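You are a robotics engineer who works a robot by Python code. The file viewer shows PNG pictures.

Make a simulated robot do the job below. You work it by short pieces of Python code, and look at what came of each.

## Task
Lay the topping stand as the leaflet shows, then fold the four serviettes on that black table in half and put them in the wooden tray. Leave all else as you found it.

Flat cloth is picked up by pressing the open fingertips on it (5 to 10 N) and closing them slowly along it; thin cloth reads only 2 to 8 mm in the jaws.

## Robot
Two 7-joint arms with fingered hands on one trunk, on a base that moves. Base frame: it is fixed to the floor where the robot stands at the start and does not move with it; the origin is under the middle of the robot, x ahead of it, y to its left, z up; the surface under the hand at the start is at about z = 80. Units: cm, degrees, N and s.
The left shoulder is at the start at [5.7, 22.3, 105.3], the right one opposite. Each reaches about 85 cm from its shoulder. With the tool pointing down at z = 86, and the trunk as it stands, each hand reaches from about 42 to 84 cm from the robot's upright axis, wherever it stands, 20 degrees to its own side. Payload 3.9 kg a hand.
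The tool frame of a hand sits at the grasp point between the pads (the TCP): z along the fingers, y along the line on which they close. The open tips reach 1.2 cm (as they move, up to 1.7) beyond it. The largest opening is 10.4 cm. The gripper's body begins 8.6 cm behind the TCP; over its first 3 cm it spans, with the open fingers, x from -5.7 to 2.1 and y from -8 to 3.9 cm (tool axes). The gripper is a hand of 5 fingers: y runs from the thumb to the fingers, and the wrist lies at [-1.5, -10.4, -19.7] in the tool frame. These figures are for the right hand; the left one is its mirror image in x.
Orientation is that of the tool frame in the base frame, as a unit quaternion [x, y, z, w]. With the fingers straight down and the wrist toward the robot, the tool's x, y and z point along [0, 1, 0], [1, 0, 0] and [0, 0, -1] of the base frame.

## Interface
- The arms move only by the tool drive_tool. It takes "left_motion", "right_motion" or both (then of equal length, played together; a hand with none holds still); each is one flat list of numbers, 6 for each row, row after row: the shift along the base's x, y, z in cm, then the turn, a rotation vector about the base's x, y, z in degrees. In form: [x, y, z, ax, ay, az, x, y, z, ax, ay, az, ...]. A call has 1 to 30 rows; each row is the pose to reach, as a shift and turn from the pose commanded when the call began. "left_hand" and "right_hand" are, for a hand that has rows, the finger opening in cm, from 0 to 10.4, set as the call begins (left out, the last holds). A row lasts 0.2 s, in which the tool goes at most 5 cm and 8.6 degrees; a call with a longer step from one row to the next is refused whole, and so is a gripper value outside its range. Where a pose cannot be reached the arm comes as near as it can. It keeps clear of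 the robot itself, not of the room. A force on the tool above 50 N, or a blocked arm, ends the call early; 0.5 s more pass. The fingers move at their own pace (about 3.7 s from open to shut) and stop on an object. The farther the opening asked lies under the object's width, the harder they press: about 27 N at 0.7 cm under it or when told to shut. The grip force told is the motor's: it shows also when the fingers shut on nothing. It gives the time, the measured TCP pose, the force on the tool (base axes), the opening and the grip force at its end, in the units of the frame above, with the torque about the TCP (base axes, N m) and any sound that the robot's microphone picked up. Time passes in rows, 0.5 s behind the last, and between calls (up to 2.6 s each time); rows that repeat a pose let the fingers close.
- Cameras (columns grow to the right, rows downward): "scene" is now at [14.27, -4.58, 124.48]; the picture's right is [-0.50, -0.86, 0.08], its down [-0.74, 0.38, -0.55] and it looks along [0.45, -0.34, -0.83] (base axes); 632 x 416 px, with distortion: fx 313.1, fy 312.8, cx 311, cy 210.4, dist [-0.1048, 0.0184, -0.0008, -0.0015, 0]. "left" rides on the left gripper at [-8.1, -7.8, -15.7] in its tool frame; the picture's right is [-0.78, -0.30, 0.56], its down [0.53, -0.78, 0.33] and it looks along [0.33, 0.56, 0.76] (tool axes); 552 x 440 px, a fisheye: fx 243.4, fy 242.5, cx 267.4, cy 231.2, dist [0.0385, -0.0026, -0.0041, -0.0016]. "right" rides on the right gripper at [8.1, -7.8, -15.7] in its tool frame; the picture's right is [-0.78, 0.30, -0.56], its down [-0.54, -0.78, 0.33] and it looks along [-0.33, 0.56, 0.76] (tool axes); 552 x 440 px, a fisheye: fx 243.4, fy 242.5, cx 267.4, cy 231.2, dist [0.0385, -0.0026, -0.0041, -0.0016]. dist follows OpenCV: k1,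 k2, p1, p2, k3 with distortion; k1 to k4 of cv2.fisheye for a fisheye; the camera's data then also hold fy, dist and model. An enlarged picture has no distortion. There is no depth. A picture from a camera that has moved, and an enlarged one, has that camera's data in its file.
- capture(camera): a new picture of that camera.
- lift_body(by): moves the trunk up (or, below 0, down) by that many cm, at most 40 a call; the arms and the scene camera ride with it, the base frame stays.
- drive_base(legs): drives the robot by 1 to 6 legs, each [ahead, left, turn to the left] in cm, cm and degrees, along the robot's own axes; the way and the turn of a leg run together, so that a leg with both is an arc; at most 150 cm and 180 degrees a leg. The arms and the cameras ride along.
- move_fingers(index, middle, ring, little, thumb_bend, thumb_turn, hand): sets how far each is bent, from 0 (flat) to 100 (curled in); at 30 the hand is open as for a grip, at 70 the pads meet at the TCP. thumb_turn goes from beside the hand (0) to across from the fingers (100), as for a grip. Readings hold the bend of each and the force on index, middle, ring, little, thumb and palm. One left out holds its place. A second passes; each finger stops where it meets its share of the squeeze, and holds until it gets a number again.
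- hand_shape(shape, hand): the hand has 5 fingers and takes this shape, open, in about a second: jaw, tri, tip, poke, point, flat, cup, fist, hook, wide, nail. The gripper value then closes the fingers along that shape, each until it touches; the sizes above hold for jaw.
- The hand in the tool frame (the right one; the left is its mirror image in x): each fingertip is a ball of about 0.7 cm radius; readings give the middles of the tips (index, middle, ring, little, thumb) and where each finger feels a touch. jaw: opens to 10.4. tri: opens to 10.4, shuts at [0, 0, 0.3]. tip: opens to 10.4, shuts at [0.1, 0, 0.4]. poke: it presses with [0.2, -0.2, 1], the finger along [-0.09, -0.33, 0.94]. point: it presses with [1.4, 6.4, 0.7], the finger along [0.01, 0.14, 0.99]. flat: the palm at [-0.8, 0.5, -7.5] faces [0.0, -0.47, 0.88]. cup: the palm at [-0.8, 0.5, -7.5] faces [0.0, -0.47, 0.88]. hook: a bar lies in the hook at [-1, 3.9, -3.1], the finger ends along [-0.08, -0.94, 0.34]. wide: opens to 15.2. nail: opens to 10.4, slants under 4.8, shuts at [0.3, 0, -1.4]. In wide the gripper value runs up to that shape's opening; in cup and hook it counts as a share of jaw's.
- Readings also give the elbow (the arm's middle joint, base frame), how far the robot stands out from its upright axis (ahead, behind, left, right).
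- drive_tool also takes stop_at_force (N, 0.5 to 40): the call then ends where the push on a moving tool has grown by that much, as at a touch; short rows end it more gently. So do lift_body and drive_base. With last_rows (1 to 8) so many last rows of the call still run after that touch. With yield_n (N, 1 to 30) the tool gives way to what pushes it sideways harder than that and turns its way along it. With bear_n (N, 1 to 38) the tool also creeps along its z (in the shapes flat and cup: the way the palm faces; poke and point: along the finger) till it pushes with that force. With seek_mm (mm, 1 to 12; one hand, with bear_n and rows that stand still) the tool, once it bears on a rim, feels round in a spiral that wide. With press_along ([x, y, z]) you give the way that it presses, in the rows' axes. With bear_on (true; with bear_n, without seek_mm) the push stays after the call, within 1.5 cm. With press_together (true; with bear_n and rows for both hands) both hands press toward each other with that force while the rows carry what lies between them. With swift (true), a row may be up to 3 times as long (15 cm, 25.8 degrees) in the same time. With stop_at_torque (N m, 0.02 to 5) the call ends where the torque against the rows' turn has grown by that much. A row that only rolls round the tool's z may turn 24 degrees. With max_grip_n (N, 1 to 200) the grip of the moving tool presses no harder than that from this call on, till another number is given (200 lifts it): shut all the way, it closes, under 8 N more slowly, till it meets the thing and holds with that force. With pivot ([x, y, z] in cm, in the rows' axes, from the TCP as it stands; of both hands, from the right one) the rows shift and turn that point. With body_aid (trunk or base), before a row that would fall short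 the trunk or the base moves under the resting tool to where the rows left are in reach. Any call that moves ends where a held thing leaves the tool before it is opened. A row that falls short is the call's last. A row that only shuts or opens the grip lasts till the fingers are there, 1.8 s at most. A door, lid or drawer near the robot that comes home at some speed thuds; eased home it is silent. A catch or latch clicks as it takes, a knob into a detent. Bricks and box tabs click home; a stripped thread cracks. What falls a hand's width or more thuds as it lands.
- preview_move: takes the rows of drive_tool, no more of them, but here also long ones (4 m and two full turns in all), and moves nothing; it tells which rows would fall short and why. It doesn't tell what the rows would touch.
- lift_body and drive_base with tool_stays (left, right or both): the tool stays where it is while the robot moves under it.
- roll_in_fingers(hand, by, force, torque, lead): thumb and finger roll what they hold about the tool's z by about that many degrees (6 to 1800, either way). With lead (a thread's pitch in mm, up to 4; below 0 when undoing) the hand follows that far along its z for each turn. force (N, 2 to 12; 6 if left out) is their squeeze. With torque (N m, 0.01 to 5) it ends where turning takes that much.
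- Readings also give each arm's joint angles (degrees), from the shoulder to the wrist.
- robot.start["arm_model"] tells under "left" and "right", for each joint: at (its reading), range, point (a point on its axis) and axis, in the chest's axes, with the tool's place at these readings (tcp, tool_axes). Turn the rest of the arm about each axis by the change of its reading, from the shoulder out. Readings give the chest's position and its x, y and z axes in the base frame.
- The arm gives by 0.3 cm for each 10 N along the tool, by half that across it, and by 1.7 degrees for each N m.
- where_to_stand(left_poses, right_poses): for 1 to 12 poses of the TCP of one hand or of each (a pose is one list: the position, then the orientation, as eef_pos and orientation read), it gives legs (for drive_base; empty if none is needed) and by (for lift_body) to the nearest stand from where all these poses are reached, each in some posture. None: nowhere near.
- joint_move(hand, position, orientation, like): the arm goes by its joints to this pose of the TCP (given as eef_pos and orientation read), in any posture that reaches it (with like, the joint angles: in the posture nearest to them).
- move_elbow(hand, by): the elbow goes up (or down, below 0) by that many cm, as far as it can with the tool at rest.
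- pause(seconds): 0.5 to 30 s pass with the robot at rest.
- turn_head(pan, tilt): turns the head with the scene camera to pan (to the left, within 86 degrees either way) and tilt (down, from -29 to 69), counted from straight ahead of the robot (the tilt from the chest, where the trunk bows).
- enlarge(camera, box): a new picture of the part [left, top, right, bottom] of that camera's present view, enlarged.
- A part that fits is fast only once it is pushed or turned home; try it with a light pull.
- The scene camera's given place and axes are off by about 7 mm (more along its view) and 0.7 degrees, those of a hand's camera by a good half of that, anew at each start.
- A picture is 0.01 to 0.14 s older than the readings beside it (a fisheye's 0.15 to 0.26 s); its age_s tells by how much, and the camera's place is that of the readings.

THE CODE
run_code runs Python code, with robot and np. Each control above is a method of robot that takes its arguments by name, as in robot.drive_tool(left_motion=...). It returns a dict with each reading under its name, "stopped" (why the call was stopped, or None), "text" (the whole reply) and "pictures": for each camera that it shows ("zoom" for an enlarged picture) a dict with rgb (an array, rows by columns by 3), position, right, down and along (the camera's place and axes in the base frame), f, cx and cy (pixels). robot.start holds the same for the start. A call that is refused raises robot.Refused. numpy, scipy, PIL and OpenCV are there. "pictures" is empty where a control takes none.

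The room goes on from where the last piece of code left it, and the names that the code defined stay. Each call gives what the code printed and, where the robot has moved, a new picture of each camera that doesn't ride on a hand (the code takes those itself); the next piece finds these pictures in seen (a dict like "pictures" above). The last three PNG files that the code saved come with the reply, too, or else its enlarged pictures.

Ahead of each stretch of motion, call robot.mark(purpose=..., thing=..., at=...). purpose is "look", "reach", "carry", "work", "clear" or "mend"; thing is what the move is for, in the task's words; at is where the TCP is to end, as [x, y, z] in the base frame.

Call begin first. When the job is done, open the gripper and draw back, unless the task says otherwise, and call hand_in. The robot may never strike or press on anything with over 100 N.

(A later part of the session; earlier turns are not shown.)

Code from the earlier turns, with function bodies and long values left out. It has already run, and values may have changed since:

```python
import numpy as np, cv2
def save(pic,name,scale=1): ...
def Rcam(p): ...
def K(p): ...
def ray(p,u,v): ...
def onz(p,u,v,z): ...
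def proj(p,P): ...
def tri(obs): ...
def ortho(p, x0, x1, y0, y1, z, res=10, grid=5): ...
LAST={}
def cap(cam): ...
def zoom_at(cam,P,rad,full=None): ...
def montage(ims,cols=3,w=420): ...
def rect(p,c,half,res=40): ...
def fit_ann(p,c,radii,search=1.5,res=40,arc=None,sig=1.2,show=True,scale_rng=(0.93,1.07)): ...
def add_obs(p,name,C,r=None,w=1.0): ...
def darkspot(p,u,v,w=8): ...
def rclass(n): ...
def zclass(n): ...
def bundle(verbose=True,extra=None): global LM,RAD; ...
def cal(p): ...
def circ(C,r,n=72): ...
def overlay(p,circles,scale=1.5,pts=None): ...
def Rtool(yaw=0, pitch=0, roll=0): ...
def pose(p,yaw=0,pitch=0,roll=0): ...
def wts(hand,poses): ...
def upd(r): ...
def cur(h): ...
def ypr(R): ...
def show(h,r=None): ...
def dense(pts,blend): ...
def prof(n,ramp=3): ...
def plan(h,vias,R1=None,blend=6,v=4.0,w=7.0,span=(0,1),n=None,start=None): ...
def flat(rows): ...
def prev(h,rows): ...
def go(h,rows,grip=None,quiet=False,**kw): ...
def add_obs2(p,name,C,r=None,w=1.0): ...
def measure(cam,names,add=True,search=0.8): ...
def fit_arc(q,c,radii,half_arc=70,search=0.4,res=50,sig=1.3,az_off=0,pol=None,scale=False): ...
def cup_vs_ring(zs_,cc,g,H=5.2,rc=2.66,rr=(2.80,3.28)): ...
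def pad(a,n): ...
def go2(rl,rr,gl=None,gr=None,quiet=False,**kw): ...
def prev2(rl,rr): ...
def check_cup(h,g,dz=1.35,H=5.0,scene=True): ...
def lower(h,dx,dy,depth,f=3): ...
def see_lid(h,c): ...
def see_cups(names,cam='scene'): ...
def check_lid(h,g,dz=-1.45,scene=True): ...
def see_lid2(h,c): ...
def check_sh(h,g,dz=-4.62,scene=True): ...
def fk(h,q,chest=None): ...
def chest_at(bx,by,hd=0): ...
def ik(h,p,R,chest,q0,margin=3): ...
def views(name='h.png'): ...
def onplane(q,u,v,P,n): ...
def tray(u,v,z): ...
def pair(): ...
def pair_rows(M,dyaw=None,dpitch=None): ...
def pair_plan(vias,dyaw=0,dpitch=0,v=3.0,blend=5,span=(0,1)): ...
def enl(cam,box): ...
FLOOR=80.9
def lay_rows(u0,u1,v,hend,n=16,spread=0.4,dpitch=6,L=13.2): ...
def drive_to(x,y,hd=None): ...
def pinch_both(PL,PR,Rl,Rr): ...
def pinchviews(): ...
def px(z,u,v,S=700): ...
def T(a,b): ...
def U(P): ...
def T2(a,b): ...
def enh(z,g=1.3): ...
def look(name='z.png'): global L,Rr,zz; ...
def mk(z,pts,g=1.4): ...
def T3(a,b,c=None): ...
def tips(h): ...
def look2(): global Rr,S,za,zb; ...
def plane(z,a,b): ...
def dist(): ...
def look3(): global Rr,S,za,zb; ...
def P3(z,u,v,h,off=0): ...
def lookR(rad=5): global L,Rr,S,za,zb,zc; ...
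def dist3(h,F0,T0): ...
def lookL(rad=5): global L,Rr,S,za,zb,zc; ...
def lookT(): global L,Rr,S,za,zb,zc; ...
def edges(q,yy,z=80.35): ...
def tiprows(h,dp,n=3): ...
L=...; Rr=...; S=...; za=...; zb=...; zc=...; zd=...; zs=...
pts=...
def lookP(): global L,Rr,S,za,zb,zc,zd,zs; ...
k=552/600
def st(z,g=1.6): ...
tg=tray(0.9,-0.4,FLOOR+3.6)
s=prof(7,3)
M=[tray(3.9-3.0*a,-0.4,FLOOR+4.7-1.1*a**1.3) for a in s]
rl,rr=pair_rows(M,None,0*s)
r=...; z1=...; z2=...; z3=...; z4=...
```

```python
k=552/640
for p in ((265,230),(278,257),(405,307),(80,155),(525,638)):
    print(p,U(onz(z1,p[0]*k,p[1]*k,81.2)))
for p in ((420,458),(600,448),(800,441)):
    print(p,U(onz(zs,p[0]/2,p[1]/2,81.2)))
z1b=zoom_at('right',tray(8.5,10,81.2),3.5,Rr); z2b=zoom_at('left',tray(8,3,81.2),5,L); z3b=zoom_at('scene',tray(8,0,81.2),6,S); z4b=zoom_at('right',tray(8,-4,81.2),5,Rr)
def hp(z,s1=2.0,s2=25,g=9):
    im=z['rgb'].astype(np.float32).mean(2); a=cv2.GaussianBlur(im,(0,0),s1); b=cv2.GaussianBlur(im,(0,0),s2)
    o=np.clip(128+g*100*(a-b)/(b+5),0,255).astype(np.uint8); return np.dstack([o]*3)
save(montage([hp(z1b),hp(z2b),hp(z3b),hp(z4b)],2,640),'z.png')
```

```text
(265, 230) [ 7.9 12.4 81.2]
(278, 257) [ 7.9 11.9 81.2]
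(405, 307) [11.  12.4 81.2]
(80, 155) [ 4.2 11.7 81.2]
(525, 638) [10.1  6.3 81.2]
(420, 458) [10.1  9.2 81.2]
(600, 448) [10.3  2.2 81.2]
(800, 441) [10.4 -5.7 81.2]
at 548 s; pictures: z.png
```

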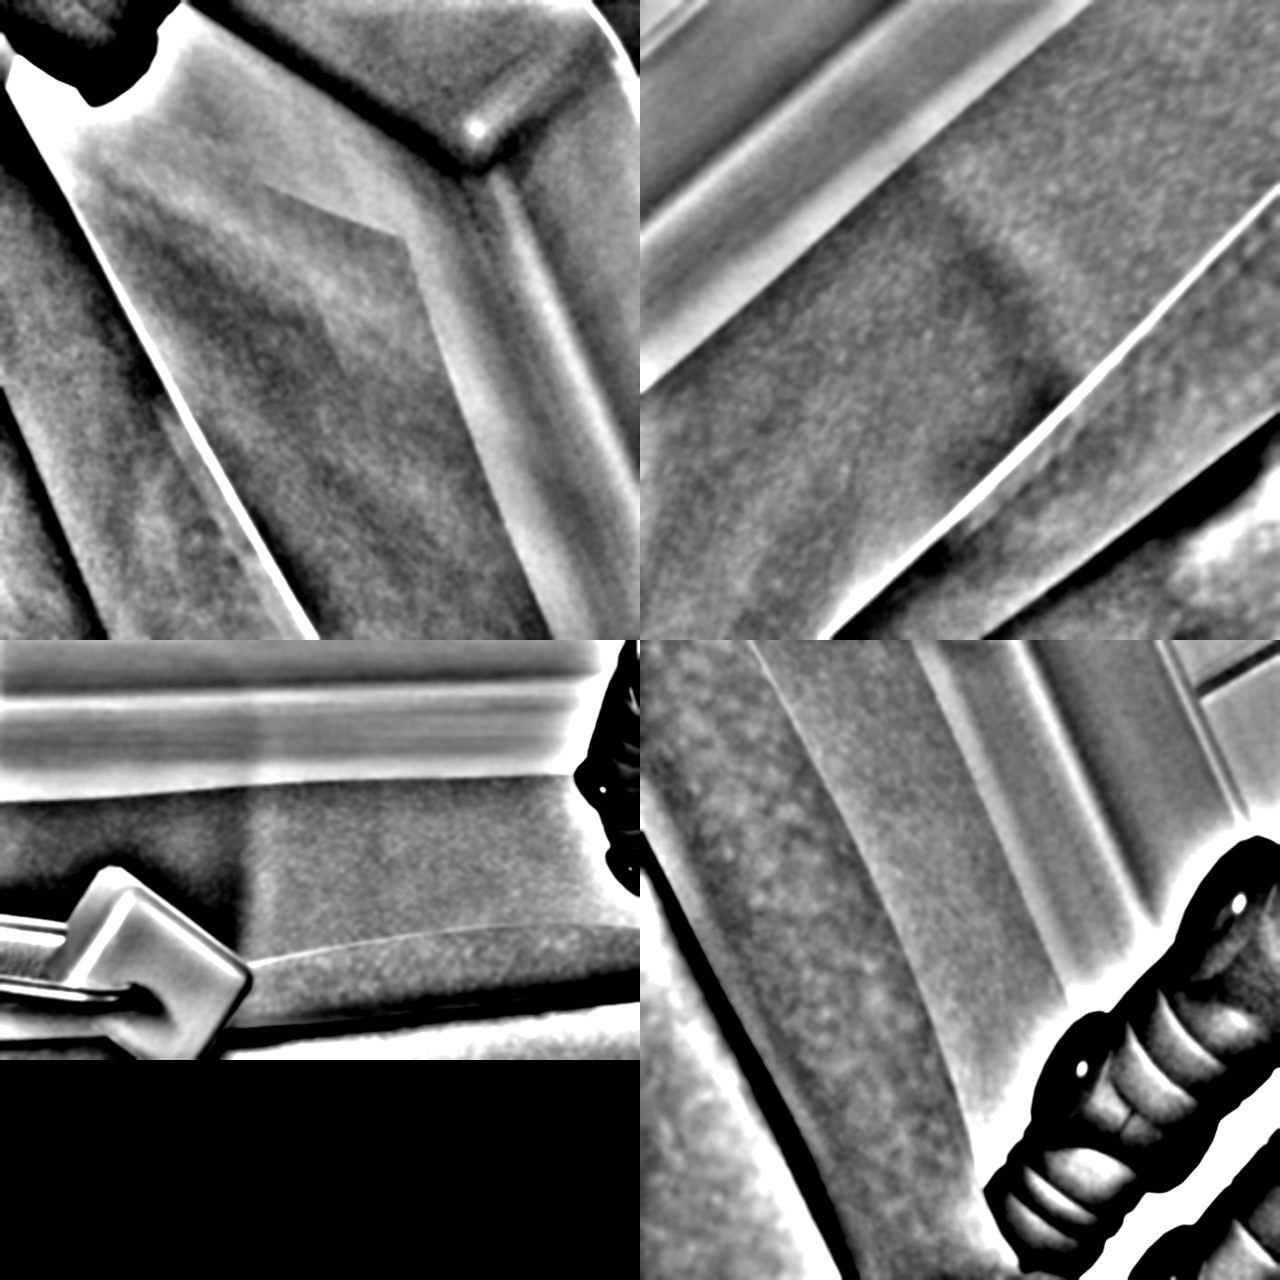

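```python
tg=tray(11.0,-0.4,FLOOR+11.1)
robot.mark(purpose="mend",thing="purple serviette",at=[float(x) for x in tg])
rl,rr=pair_plan([tray(4.0,-0.4,FLOOR+6.2),tray(8.2,-0.4,FLOOR+10.9),tg],dyaw=0,dpitch=-2,v=1.25,blend=3)
r=prev2(rl,rr)
if 'every row is in reach' in r['text']:
    r=go2(rl,rr)
    print(U(cur('left')[0]),U(cur('right')[0]))
    views(); L=cal(LAST['left']); Rr=cal(LAST['right'])
    S=cal(cap('scene')); zs=zoom_at('scene',tray(9,0,86),17,S)
    save(mk(zs,[],1.3),'s.png',2)
    za=zoom_at('right',tray(11,-12,85),7,Rr); zb=zoom_at('right',tray(11,12,85),8,Rr); zc=zoom_at('left',tray(11,12,85),7,L); zd=zoom_at('scene',tray(11,-12,85),7,S)
    save(np.clip(montage([za,zb,zc,zd],2,600)*1.6,0,255).astype(np.uint8),'z.png')
```

```text
preview 14 every row is in reach
left fingertips at the last pose, as now bent (base frame): [[91.5, -46.6, 91.8], [91.9, -44.8, 91.8], [88.7, -43.3, 98.1], [88.4, -42.1, 98.7], [90.7, -45.5, 91.4]]
right fingertips at the last pose, as now bent (base frame): [[93.5, -63.2, 92.0], [93.5, -65.8, 91.9], [91.9, -67.2, 98.4], [92.4, -68.1, 99.1], [92.7, -64.4, 91.9]]
t 552.1 stopped: None base [15.15, -61.99, -0.2] chest [17.21, -62.2, 106.53]
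  left [ 91.47 -45.59  92.15] ypr [-1.97 22.64  2.54] F [0.4, 0.6, 0.2] w 0.0 grip 11.8 ff [0.0, 0.0, 0.1, 0.1, 0.0, 0.0] q [92.4, 29.8, -77.2, 72.6, 37.0, -54.7, 50.6]
  right [ 92.92 -64.98  91.86] ypr [ 42.42  17.39 -13.91] F [-0.4, -0.1, 0.0] w 0.61 grip 12.4 ff [0.0, 0.1, 0.1, 0.0, 0.0, 0.0] q [89.4, 8.4, -59.2, 45.9, 63.8, -47.7, -19.0]
  >> ["left joints allow a turn about the tool's z of: [70.0, -80.0]", "right joints allow a turn about the tool's z of: [90.0, -20.0]"]
[11.   9.3 92.2] [ 11.  -10.1  91.9]
at 552 s; pictures: scene, h.png, s.png, z.png
```

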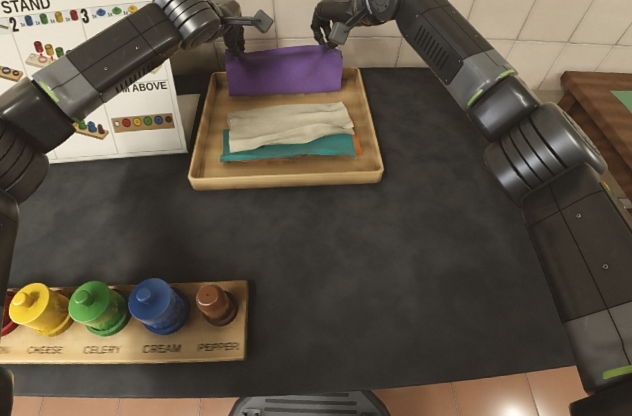

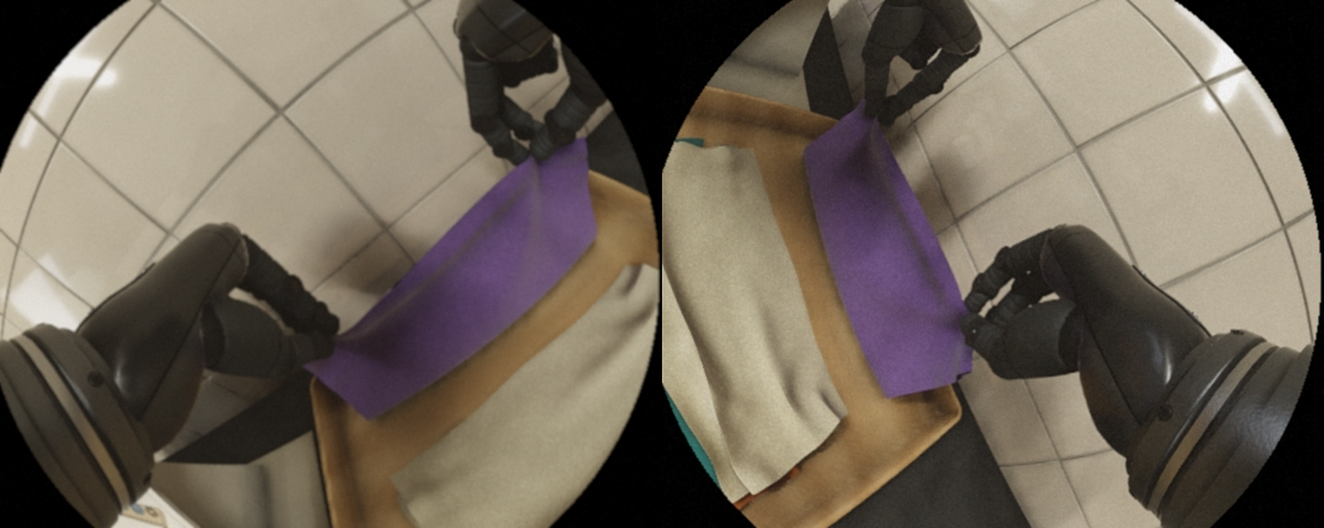

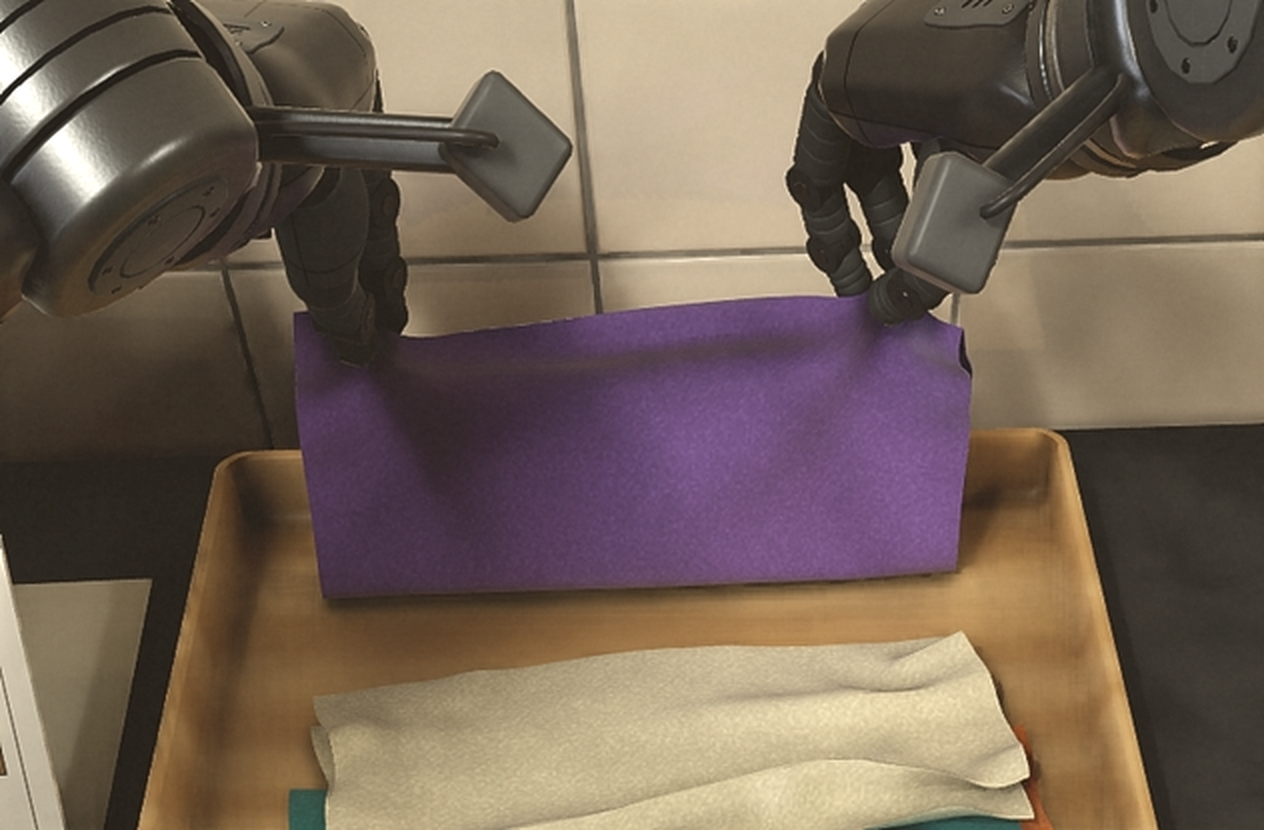

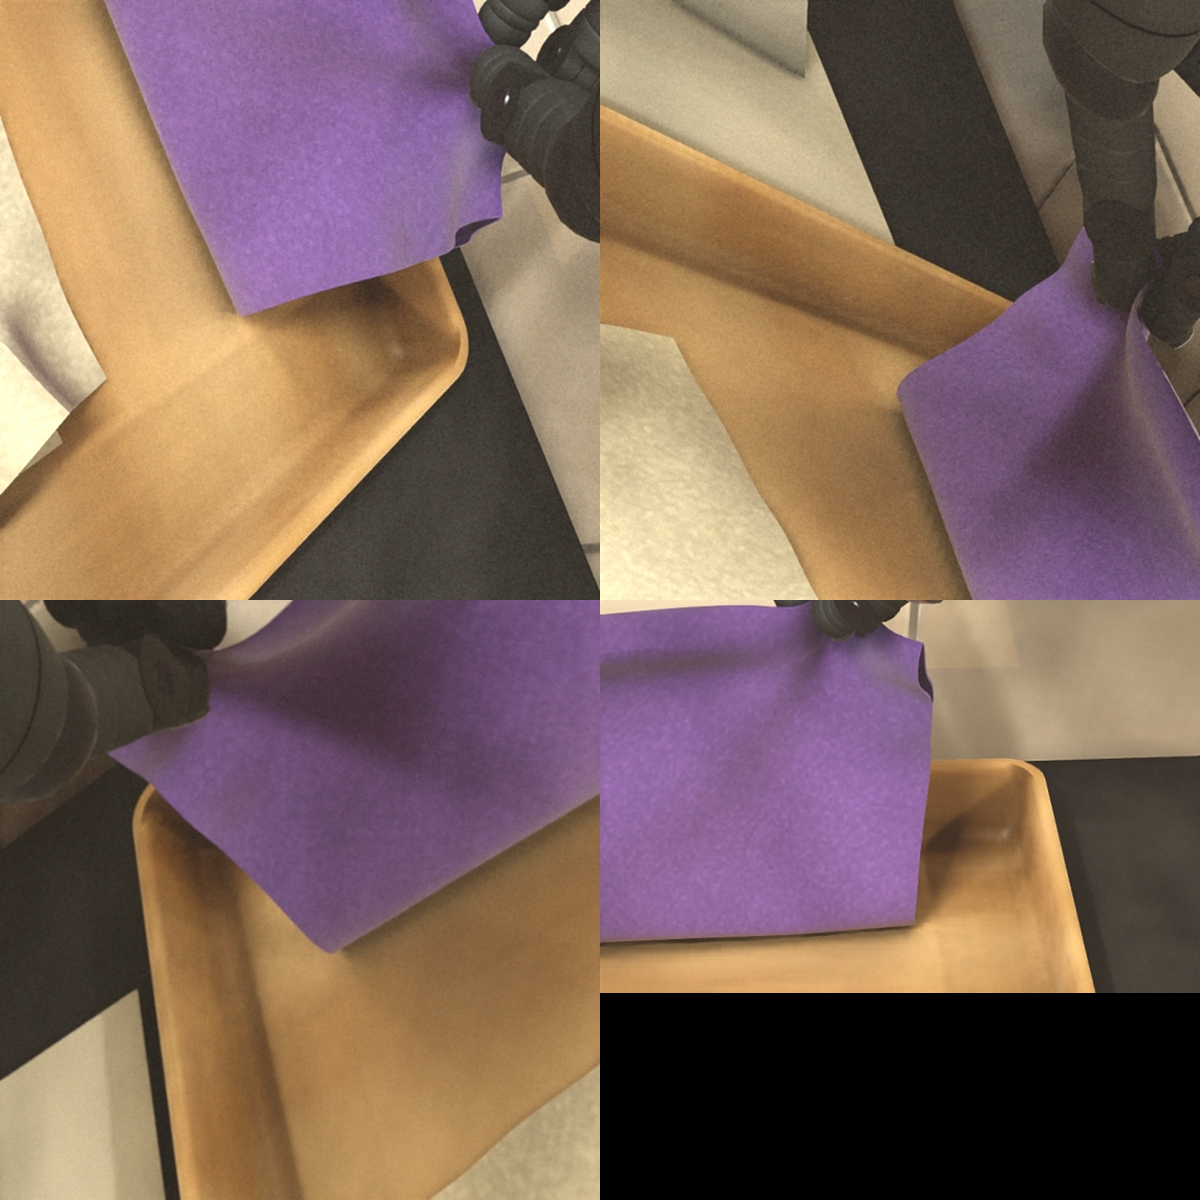

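```python
tg=tray(4.7,-0.4,FLOOR+3.9)
robot.mark(purpose="mend",thing="purple serviette",at=[float(x) for x in tg])
pts=[(11.35,11.2),(11.7,11.0),(11.7,10.5),(11.35,9.95),(10.8,9.35),(10.05,8.65),(9.15,7.85),(8.15,6.95),(7.15,6.05),(6.2,5.2),(5.4,4.5),(4.9,4.05),(4.7,3.9)]
M=[tray(u,-0.4,FLOOR+h) for u,h in pts]; s=prof(len(M),3)
rl,rr=pair_rows(M,None,3*s)
r=prev2(rl,rr)
if 'every row is in reach' in r['text']:
    r=go2(rl,rr)
    print(U(cur('left')[0]),U(cur('right')[0]))
    lookP()
    z1=zoom_at('right',tray(10,11,81.2),5,Rr); z2=zoom_at('right',tray(8,-12,81.2),6,Rr); z3=zoom_at('left',tray(9,-8,81.2),7,L); z4=zoom_at('left',tray(7,10,81.2),6,L)
    save(montage([st(z1,1.9),st(z2,1.9),st(z3,2.2),st(z4,1.9)],2,640),'z.png')
```

```text
preview 13 every row is in reach
left fingertips at the last pose, as now bent (base frame): [[85.3, -47.1, 84.6], [85.6, -45.3, 84.6], [82.1, -43.8, 90.8], [81.8, -42.6, 91.3], [84.5, -46.0, 84.2]]
right fingertips at the last pose, as now bent (base frame): [[87.2, -63.7, 84.8], [87.2, -66.2, 84.7], [85.2, -67.7, 91.1], [85.7, -68.6, 91.9], [86.4, -64.8, 84.7]]
t 555.5 stopped: None base [15.15, -61.99, -0.2] chest [17.15, -62.2, 106.54]
  left [ 85.2  -46.12  84.96] ypr [-1.88 25.29  3.08] F [0.6, 0.8, 0.3] w 0.0 grip 12.1 ff [0.1, 0.0, 0.0, 0.1, 0.1, 0.0] q [82.9, 37.3, -79.9, 91.1, 20.9, -57.9, 66.6]
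  right [ 86.57 -65.4   84.66] ypr [ 41.84  19.52 -15.26] F [-0.1, -0.5, 0.4] w 0.61 grip 12.4 ff [0.1, 0.0, 0.0, 0.0, 0.1, 0.0] q [77.0, 20.3, -63.4, 73.1, 48.5, -44.5, 0.5]
  >> ["left joints allow a turn about the tool's z of: [40.0, -130.0]", "right joints allow a turn about the tool's z of: [130.0, -60.0]"]
[ 4.7  9.3 85. ] [  4.6 -10.1  84.7]
at 556 s; pictures: scene, h.png, s.png, z.png
```

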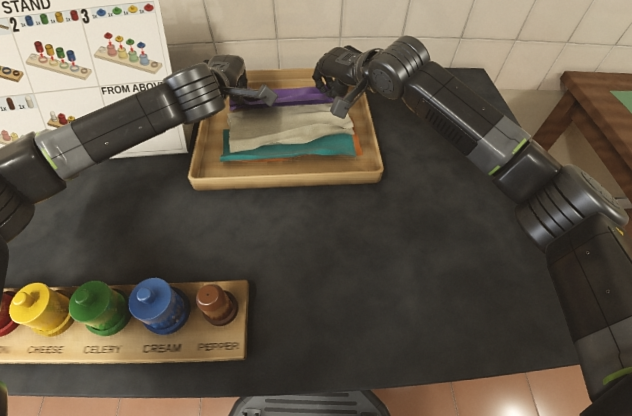

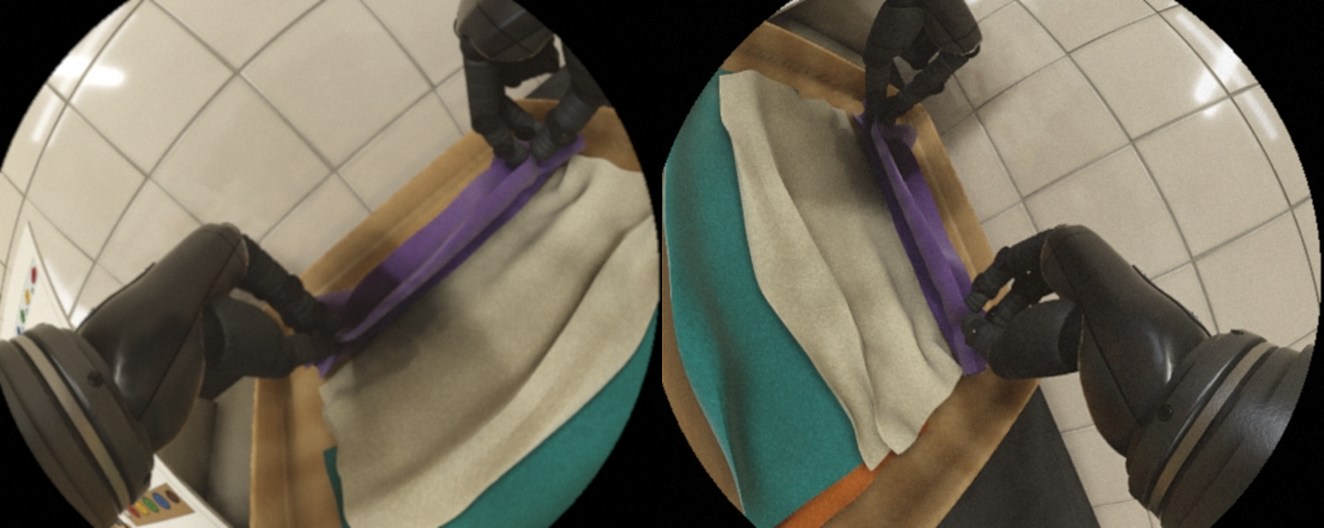

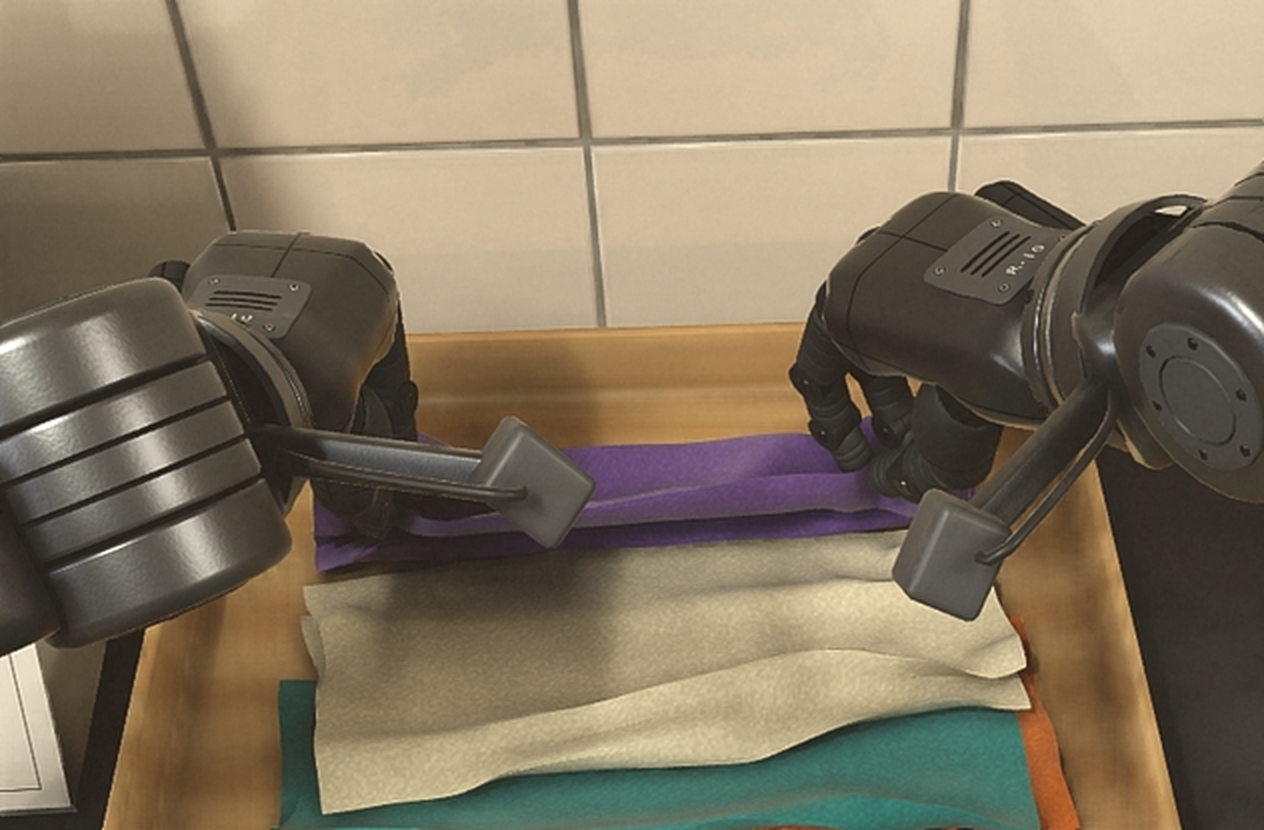

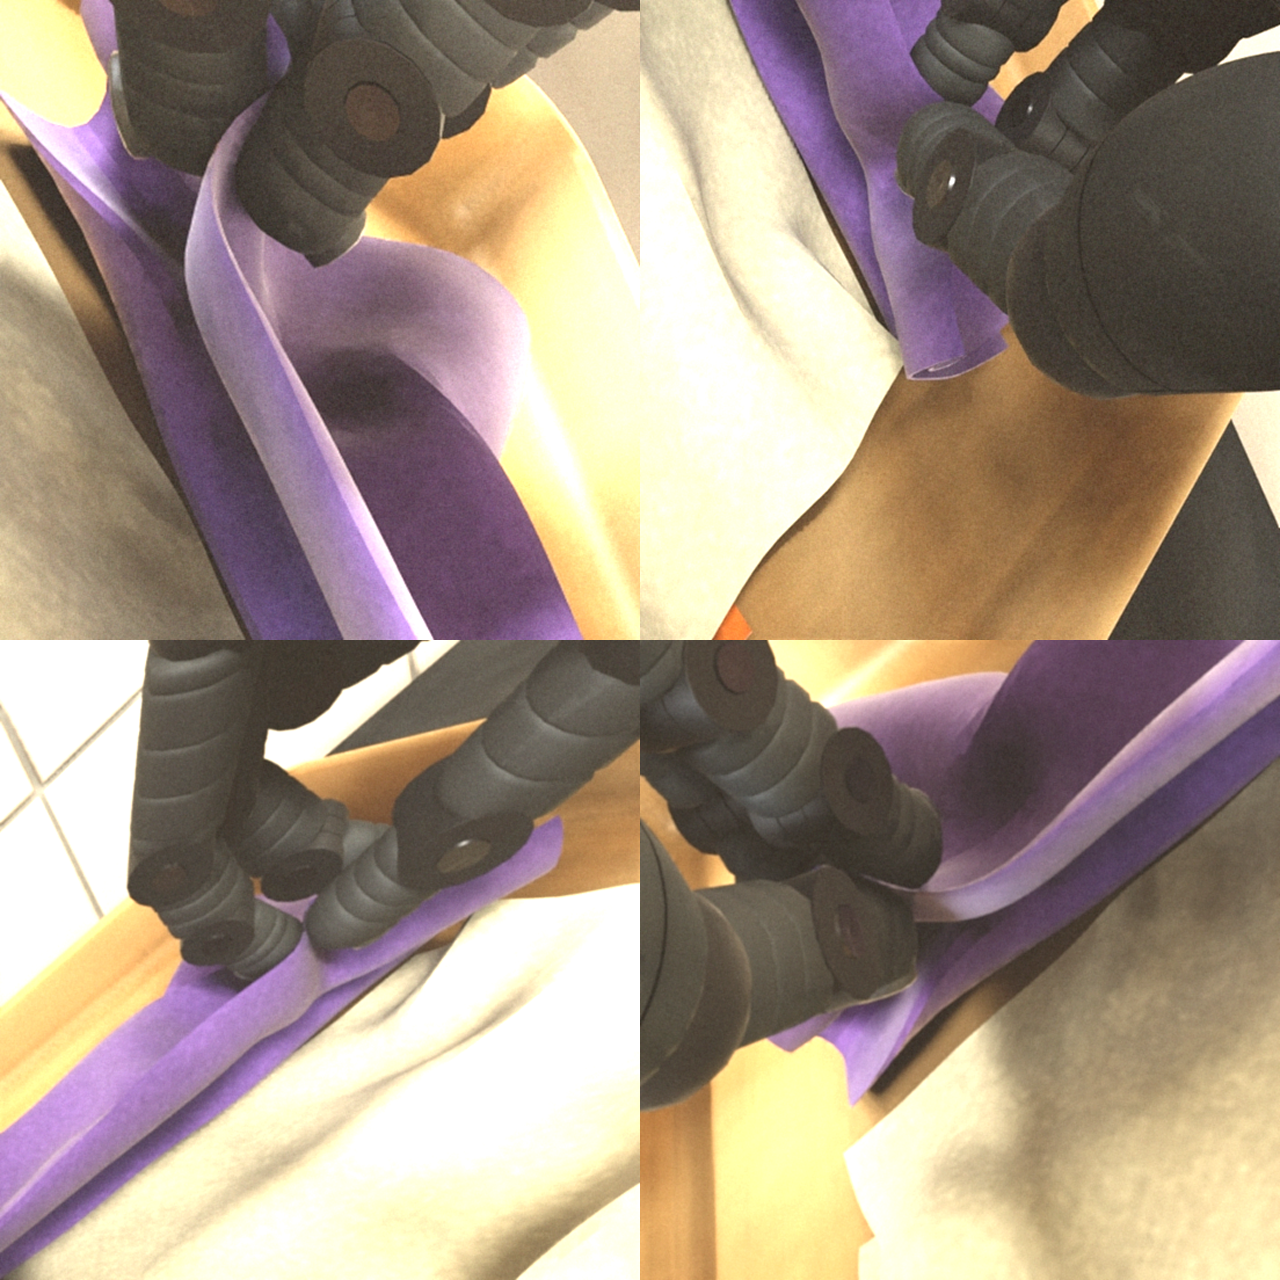

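```python
tg=tray(12.0,-0.4,FLOOR+12.7)
robot.mark(purpose="mend",thing="purple serviette",at=[float(x) for x in tg])
rl,rr=pair_plan([tray(6.0,-0.4,FLOOR+8.0),tray(8.8,-0.4,FLOOR+12.6),tg],dyaw=0,dpitch=0,v=1.3,blend=3)
r=prev2(rl,rr)
def lookH():
    global S,L,Rr,zs,za,zb,zc,zd
    views(); L=cal(LAST['left']); Rr=cal(LAST['right'])
    S=cal(cap('scene')); zs=zoom_at('scene',tray(9,0,86),17,S)
    save(mk(zs,[],1.3),'s.png',2)
    za=zoom_at('right',tray(11,-12,85),7,Rr); zb=zoom_at('right',tray(11,12,85),8,Rr); zc=zoom_at('left',tray(11,12,85),7,L); zd=zoom_at('scene',tray(11,-12,85),7,S)
    save(np.clip(montage([za,zb,zc,zd],2,600)*1.6,0,255).astype(np.uint8),'z.png')
if 'every row is in reach' in r['text']:
    r=go2(rl,rr)
    print(U(cur('left')[0]),U(cur('right')[0]))
    lookH()
```

```text
preview 13 every row is in reach
left fingertips at the last pose, as now bent (base frame): [[92.6, -46.5, 93.4], [92.9, -44.7, 93.4], [89.4, -43.2, 99.6], [89.1, -42.0, 100.1], [91.8, -45.5, 93.0]]
right fingertips at the last pose, as now bent (base frame): [[94.5, -63.2, 93.6], [94.5, -65.7, 93.5], [92.5, -67.2, 99.9], [93.0, -68.1, 100.6], [93.7, -64.3, 93.5]]
t 559.0 stopped: None base [15.15, -61.99, -0.2] chest [17.22, -62.19, 106.54]
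  left [ 92.47 -45.56  93.73] ypr [-1.88 25.29  3.08] F [0.5, 0.7, 0.1] w 0.0 grip 11.7 ff [0.0, 0.0, 0.1, 0.0, 0.0, 0.1] q [93.2, 29.1, -76.9, 71.3, 35.2, -53.5, 50.8]
  right [ 93.96 -64.85  93.49] ypr [ 41.82  19.79 -15.54] F [-0.3, -0.5, -0.3] w 0.61 grip 12.0 ff [0.0, 0.1, 0.1, 0.1, 0.0, 0.0] q [90.4, 7.5, -58.5, 44.1, 63.4, -45.8, -20.6]
  >> ["left joints allow a turn about the tool's z of: [70.0, -80.0]", "right joints allow a turn about the tool's z of: [90.0, -20.0]"]
[12.   9.3 93.7] [ 12.1 -10.1  93.5]
at 559 s; pictures: scene, h.png, s.png, z.png
```

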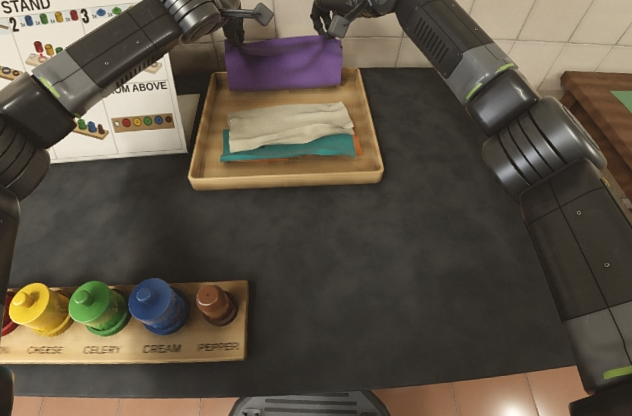

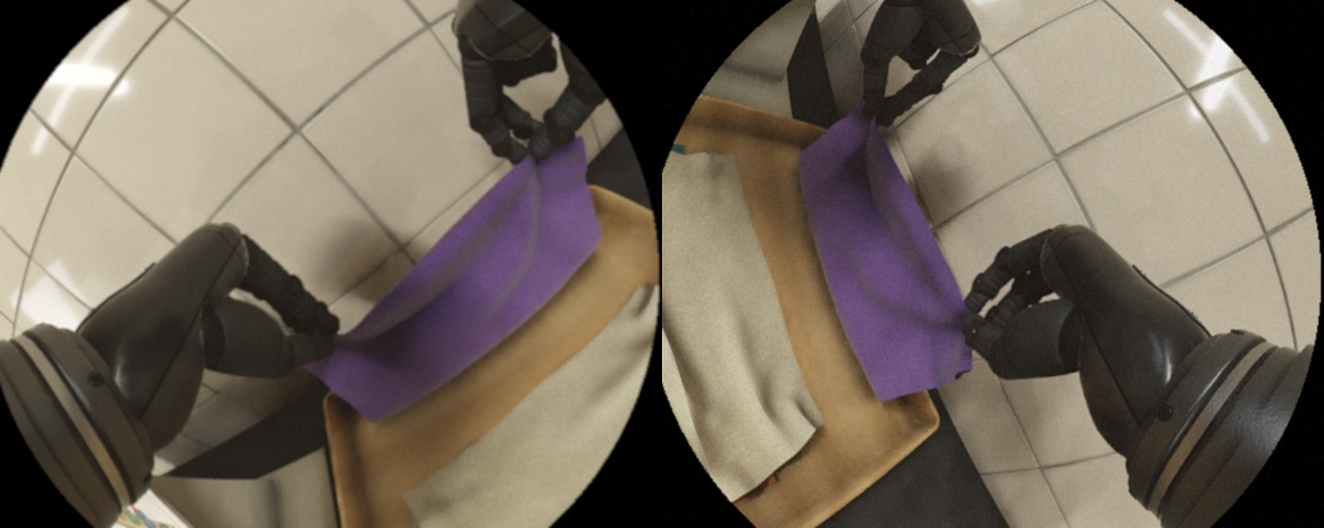

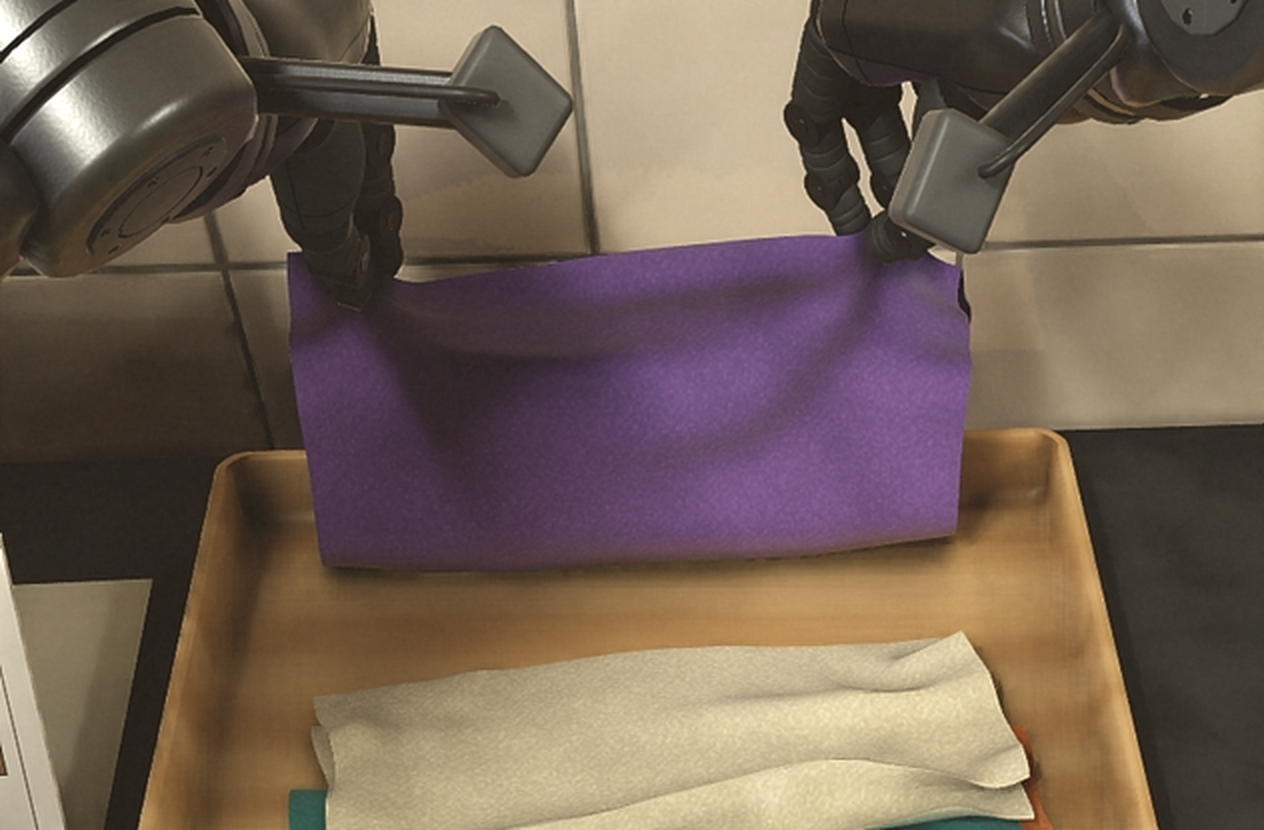

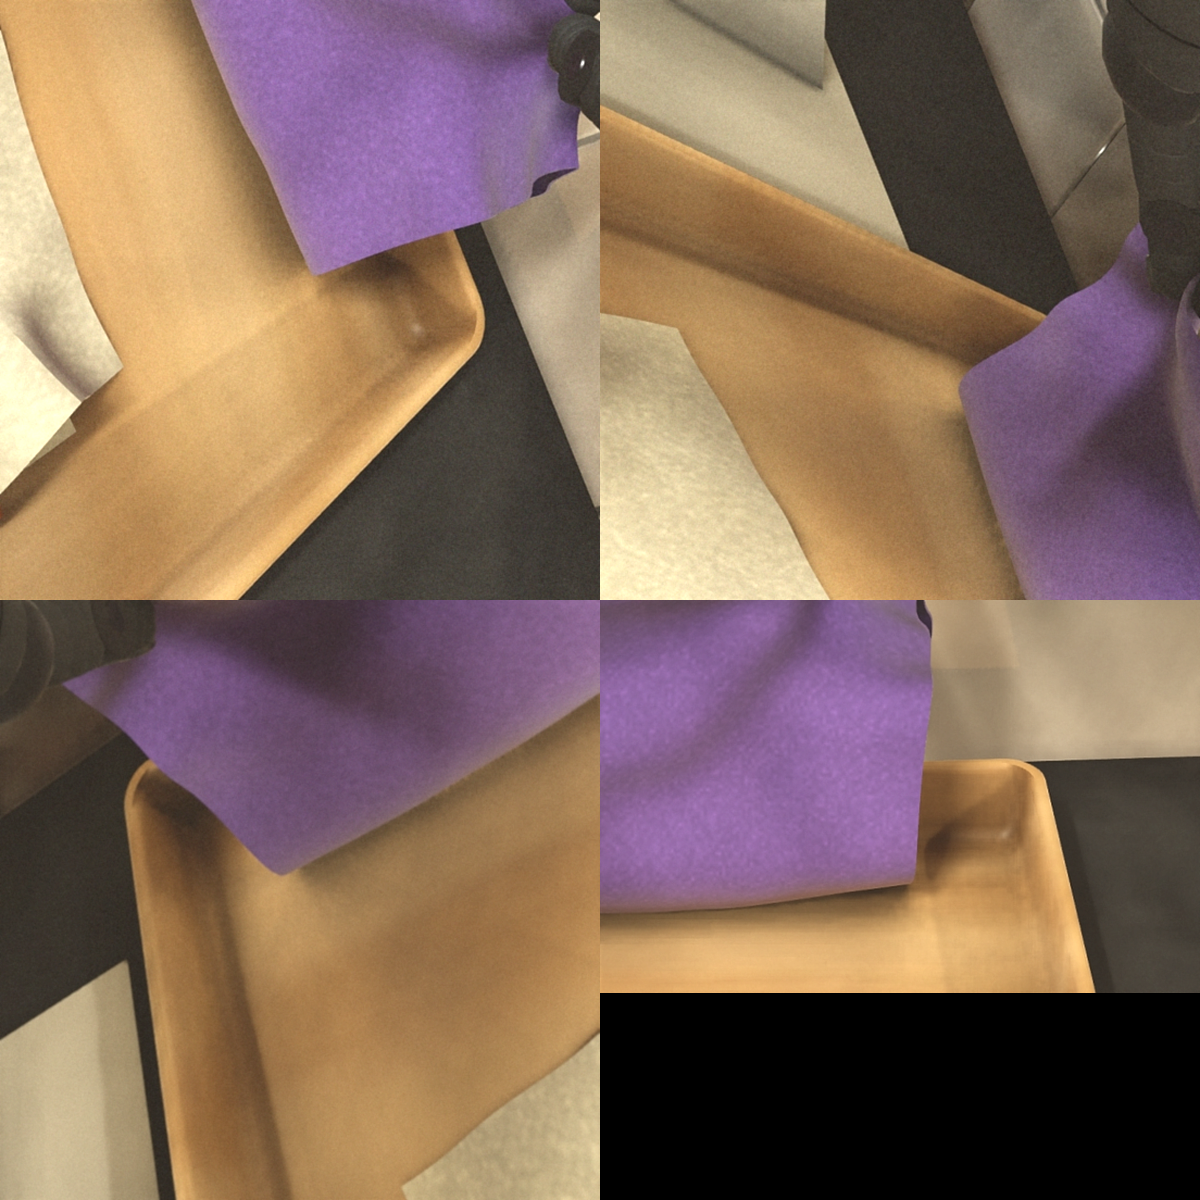

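```python
k=552/600
print('belly left',U(tri([(zs,326/2,565/2),(zc,283*k,275*k),(zb,360*k,385*k)])[0]))
print('belly right',U(tri([(zs,955/2,537/2),(za,317*k,275*k),(L,601/1.2,243/1.2)])[0]))
tg=tray(5.4,-0.4,FLOOR+4.7)
robot.mark(purpose="mend",thing="purple serviette",at=[float(x) for x in tg])
pts=[(12.4,12.85),(12.85,12.7),(12.75,12.1),(12.5,11.5),(12.15,11.05),(11.5,10.7),(10.7,10.25),(9.8,9.65),(8.9,8.9),(8.05,8.05),(7.25,7.15),(6.55,6.3),(5.95,5.5),(5.55,4.9),(5.4,4.7)]
M=[tray(u,-0.4,FLOOR+h) for u,h in pts]
rl,rr=pair_rows(M)
r=prev2(rl,rr)
if 'every row is in reach' in r['text']:
    r=go2(rl,rr)
    print(U(cur('left')[0]),U(cur('right')[0]))
    lookP()
    z1=zoom_at('right',tray(11,11,81.2),5,Rr); z2=zoom_at('right',tray(9,-12,81.2),6,Rr); z3=zoom_at('left',tray(10,-8,81.2),7,L); z4=zoom_at('left',tray(8,10,81.2),6,L)
    save(montage([st(z1,1.9),st(z2,1.9),st(z3,2.2),st(z4,1.9)],2,640),'z.png')
```

```text
belly left [11.5 13.7 81.1]
belly right [ 11.3 -12.5  81.7]
preview 15 every row is in reach
left fingertips at the last pose, as now bent (base frame): [[86.0, -47.0, 85.4], [86.3, -45.2, 85.4], [82.8, -43.7, 91.6], [82.5, -42.5, 92.1], [85.2, -46.0, 85.0]]
right fingertips at the last pose, as now bent (base frame): [[87.9, -63.7, 85.6], [87.9, -66.2, 85.5], [85.9, -67.7, 91.9], [86.4, -68.6, 92.6], [87.1, -64.9, 85.5]]
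t 562.8 stopped: None base [15.15, -61.99, -0.2] chest [17.18, -62.2, 106.47]
  left [ 85.92 -46.05  85.74] ypr [-1.88 25.29  3.08] F [0.5, 0.6, 0.3] w 0.0 grip 11.8 ff [0.1, 0.0, 0.0, 0.1, 0.0, 0.0] q [83.4, 36.7, -78.7, 89.6, 22.1, -57.7, 64.7]
  right [ 87.26 -65.35  85.42] ypr [ 41.82  19.79 -15.54] F [-0.3, -0.3, 0.2] w 0.61 grip 11.5 ff [0.0, 0.0, 0.0, 0.1, 0.0, 0.0] q [77.9, 19.5, -62.9, 71.5, 49.3, -44.6, -0.8]
  >> ["left joints allow a turn about the tool's z of: [40.0, -130.0]", "right joints allow a turn about the tool's z of: [130.0, -60.0]"]
[ 5.4  9.3 85.7] [  5.3 -10.1  85.4]
at 563 s; pictures: scene, h.png, s.png, z.png
```

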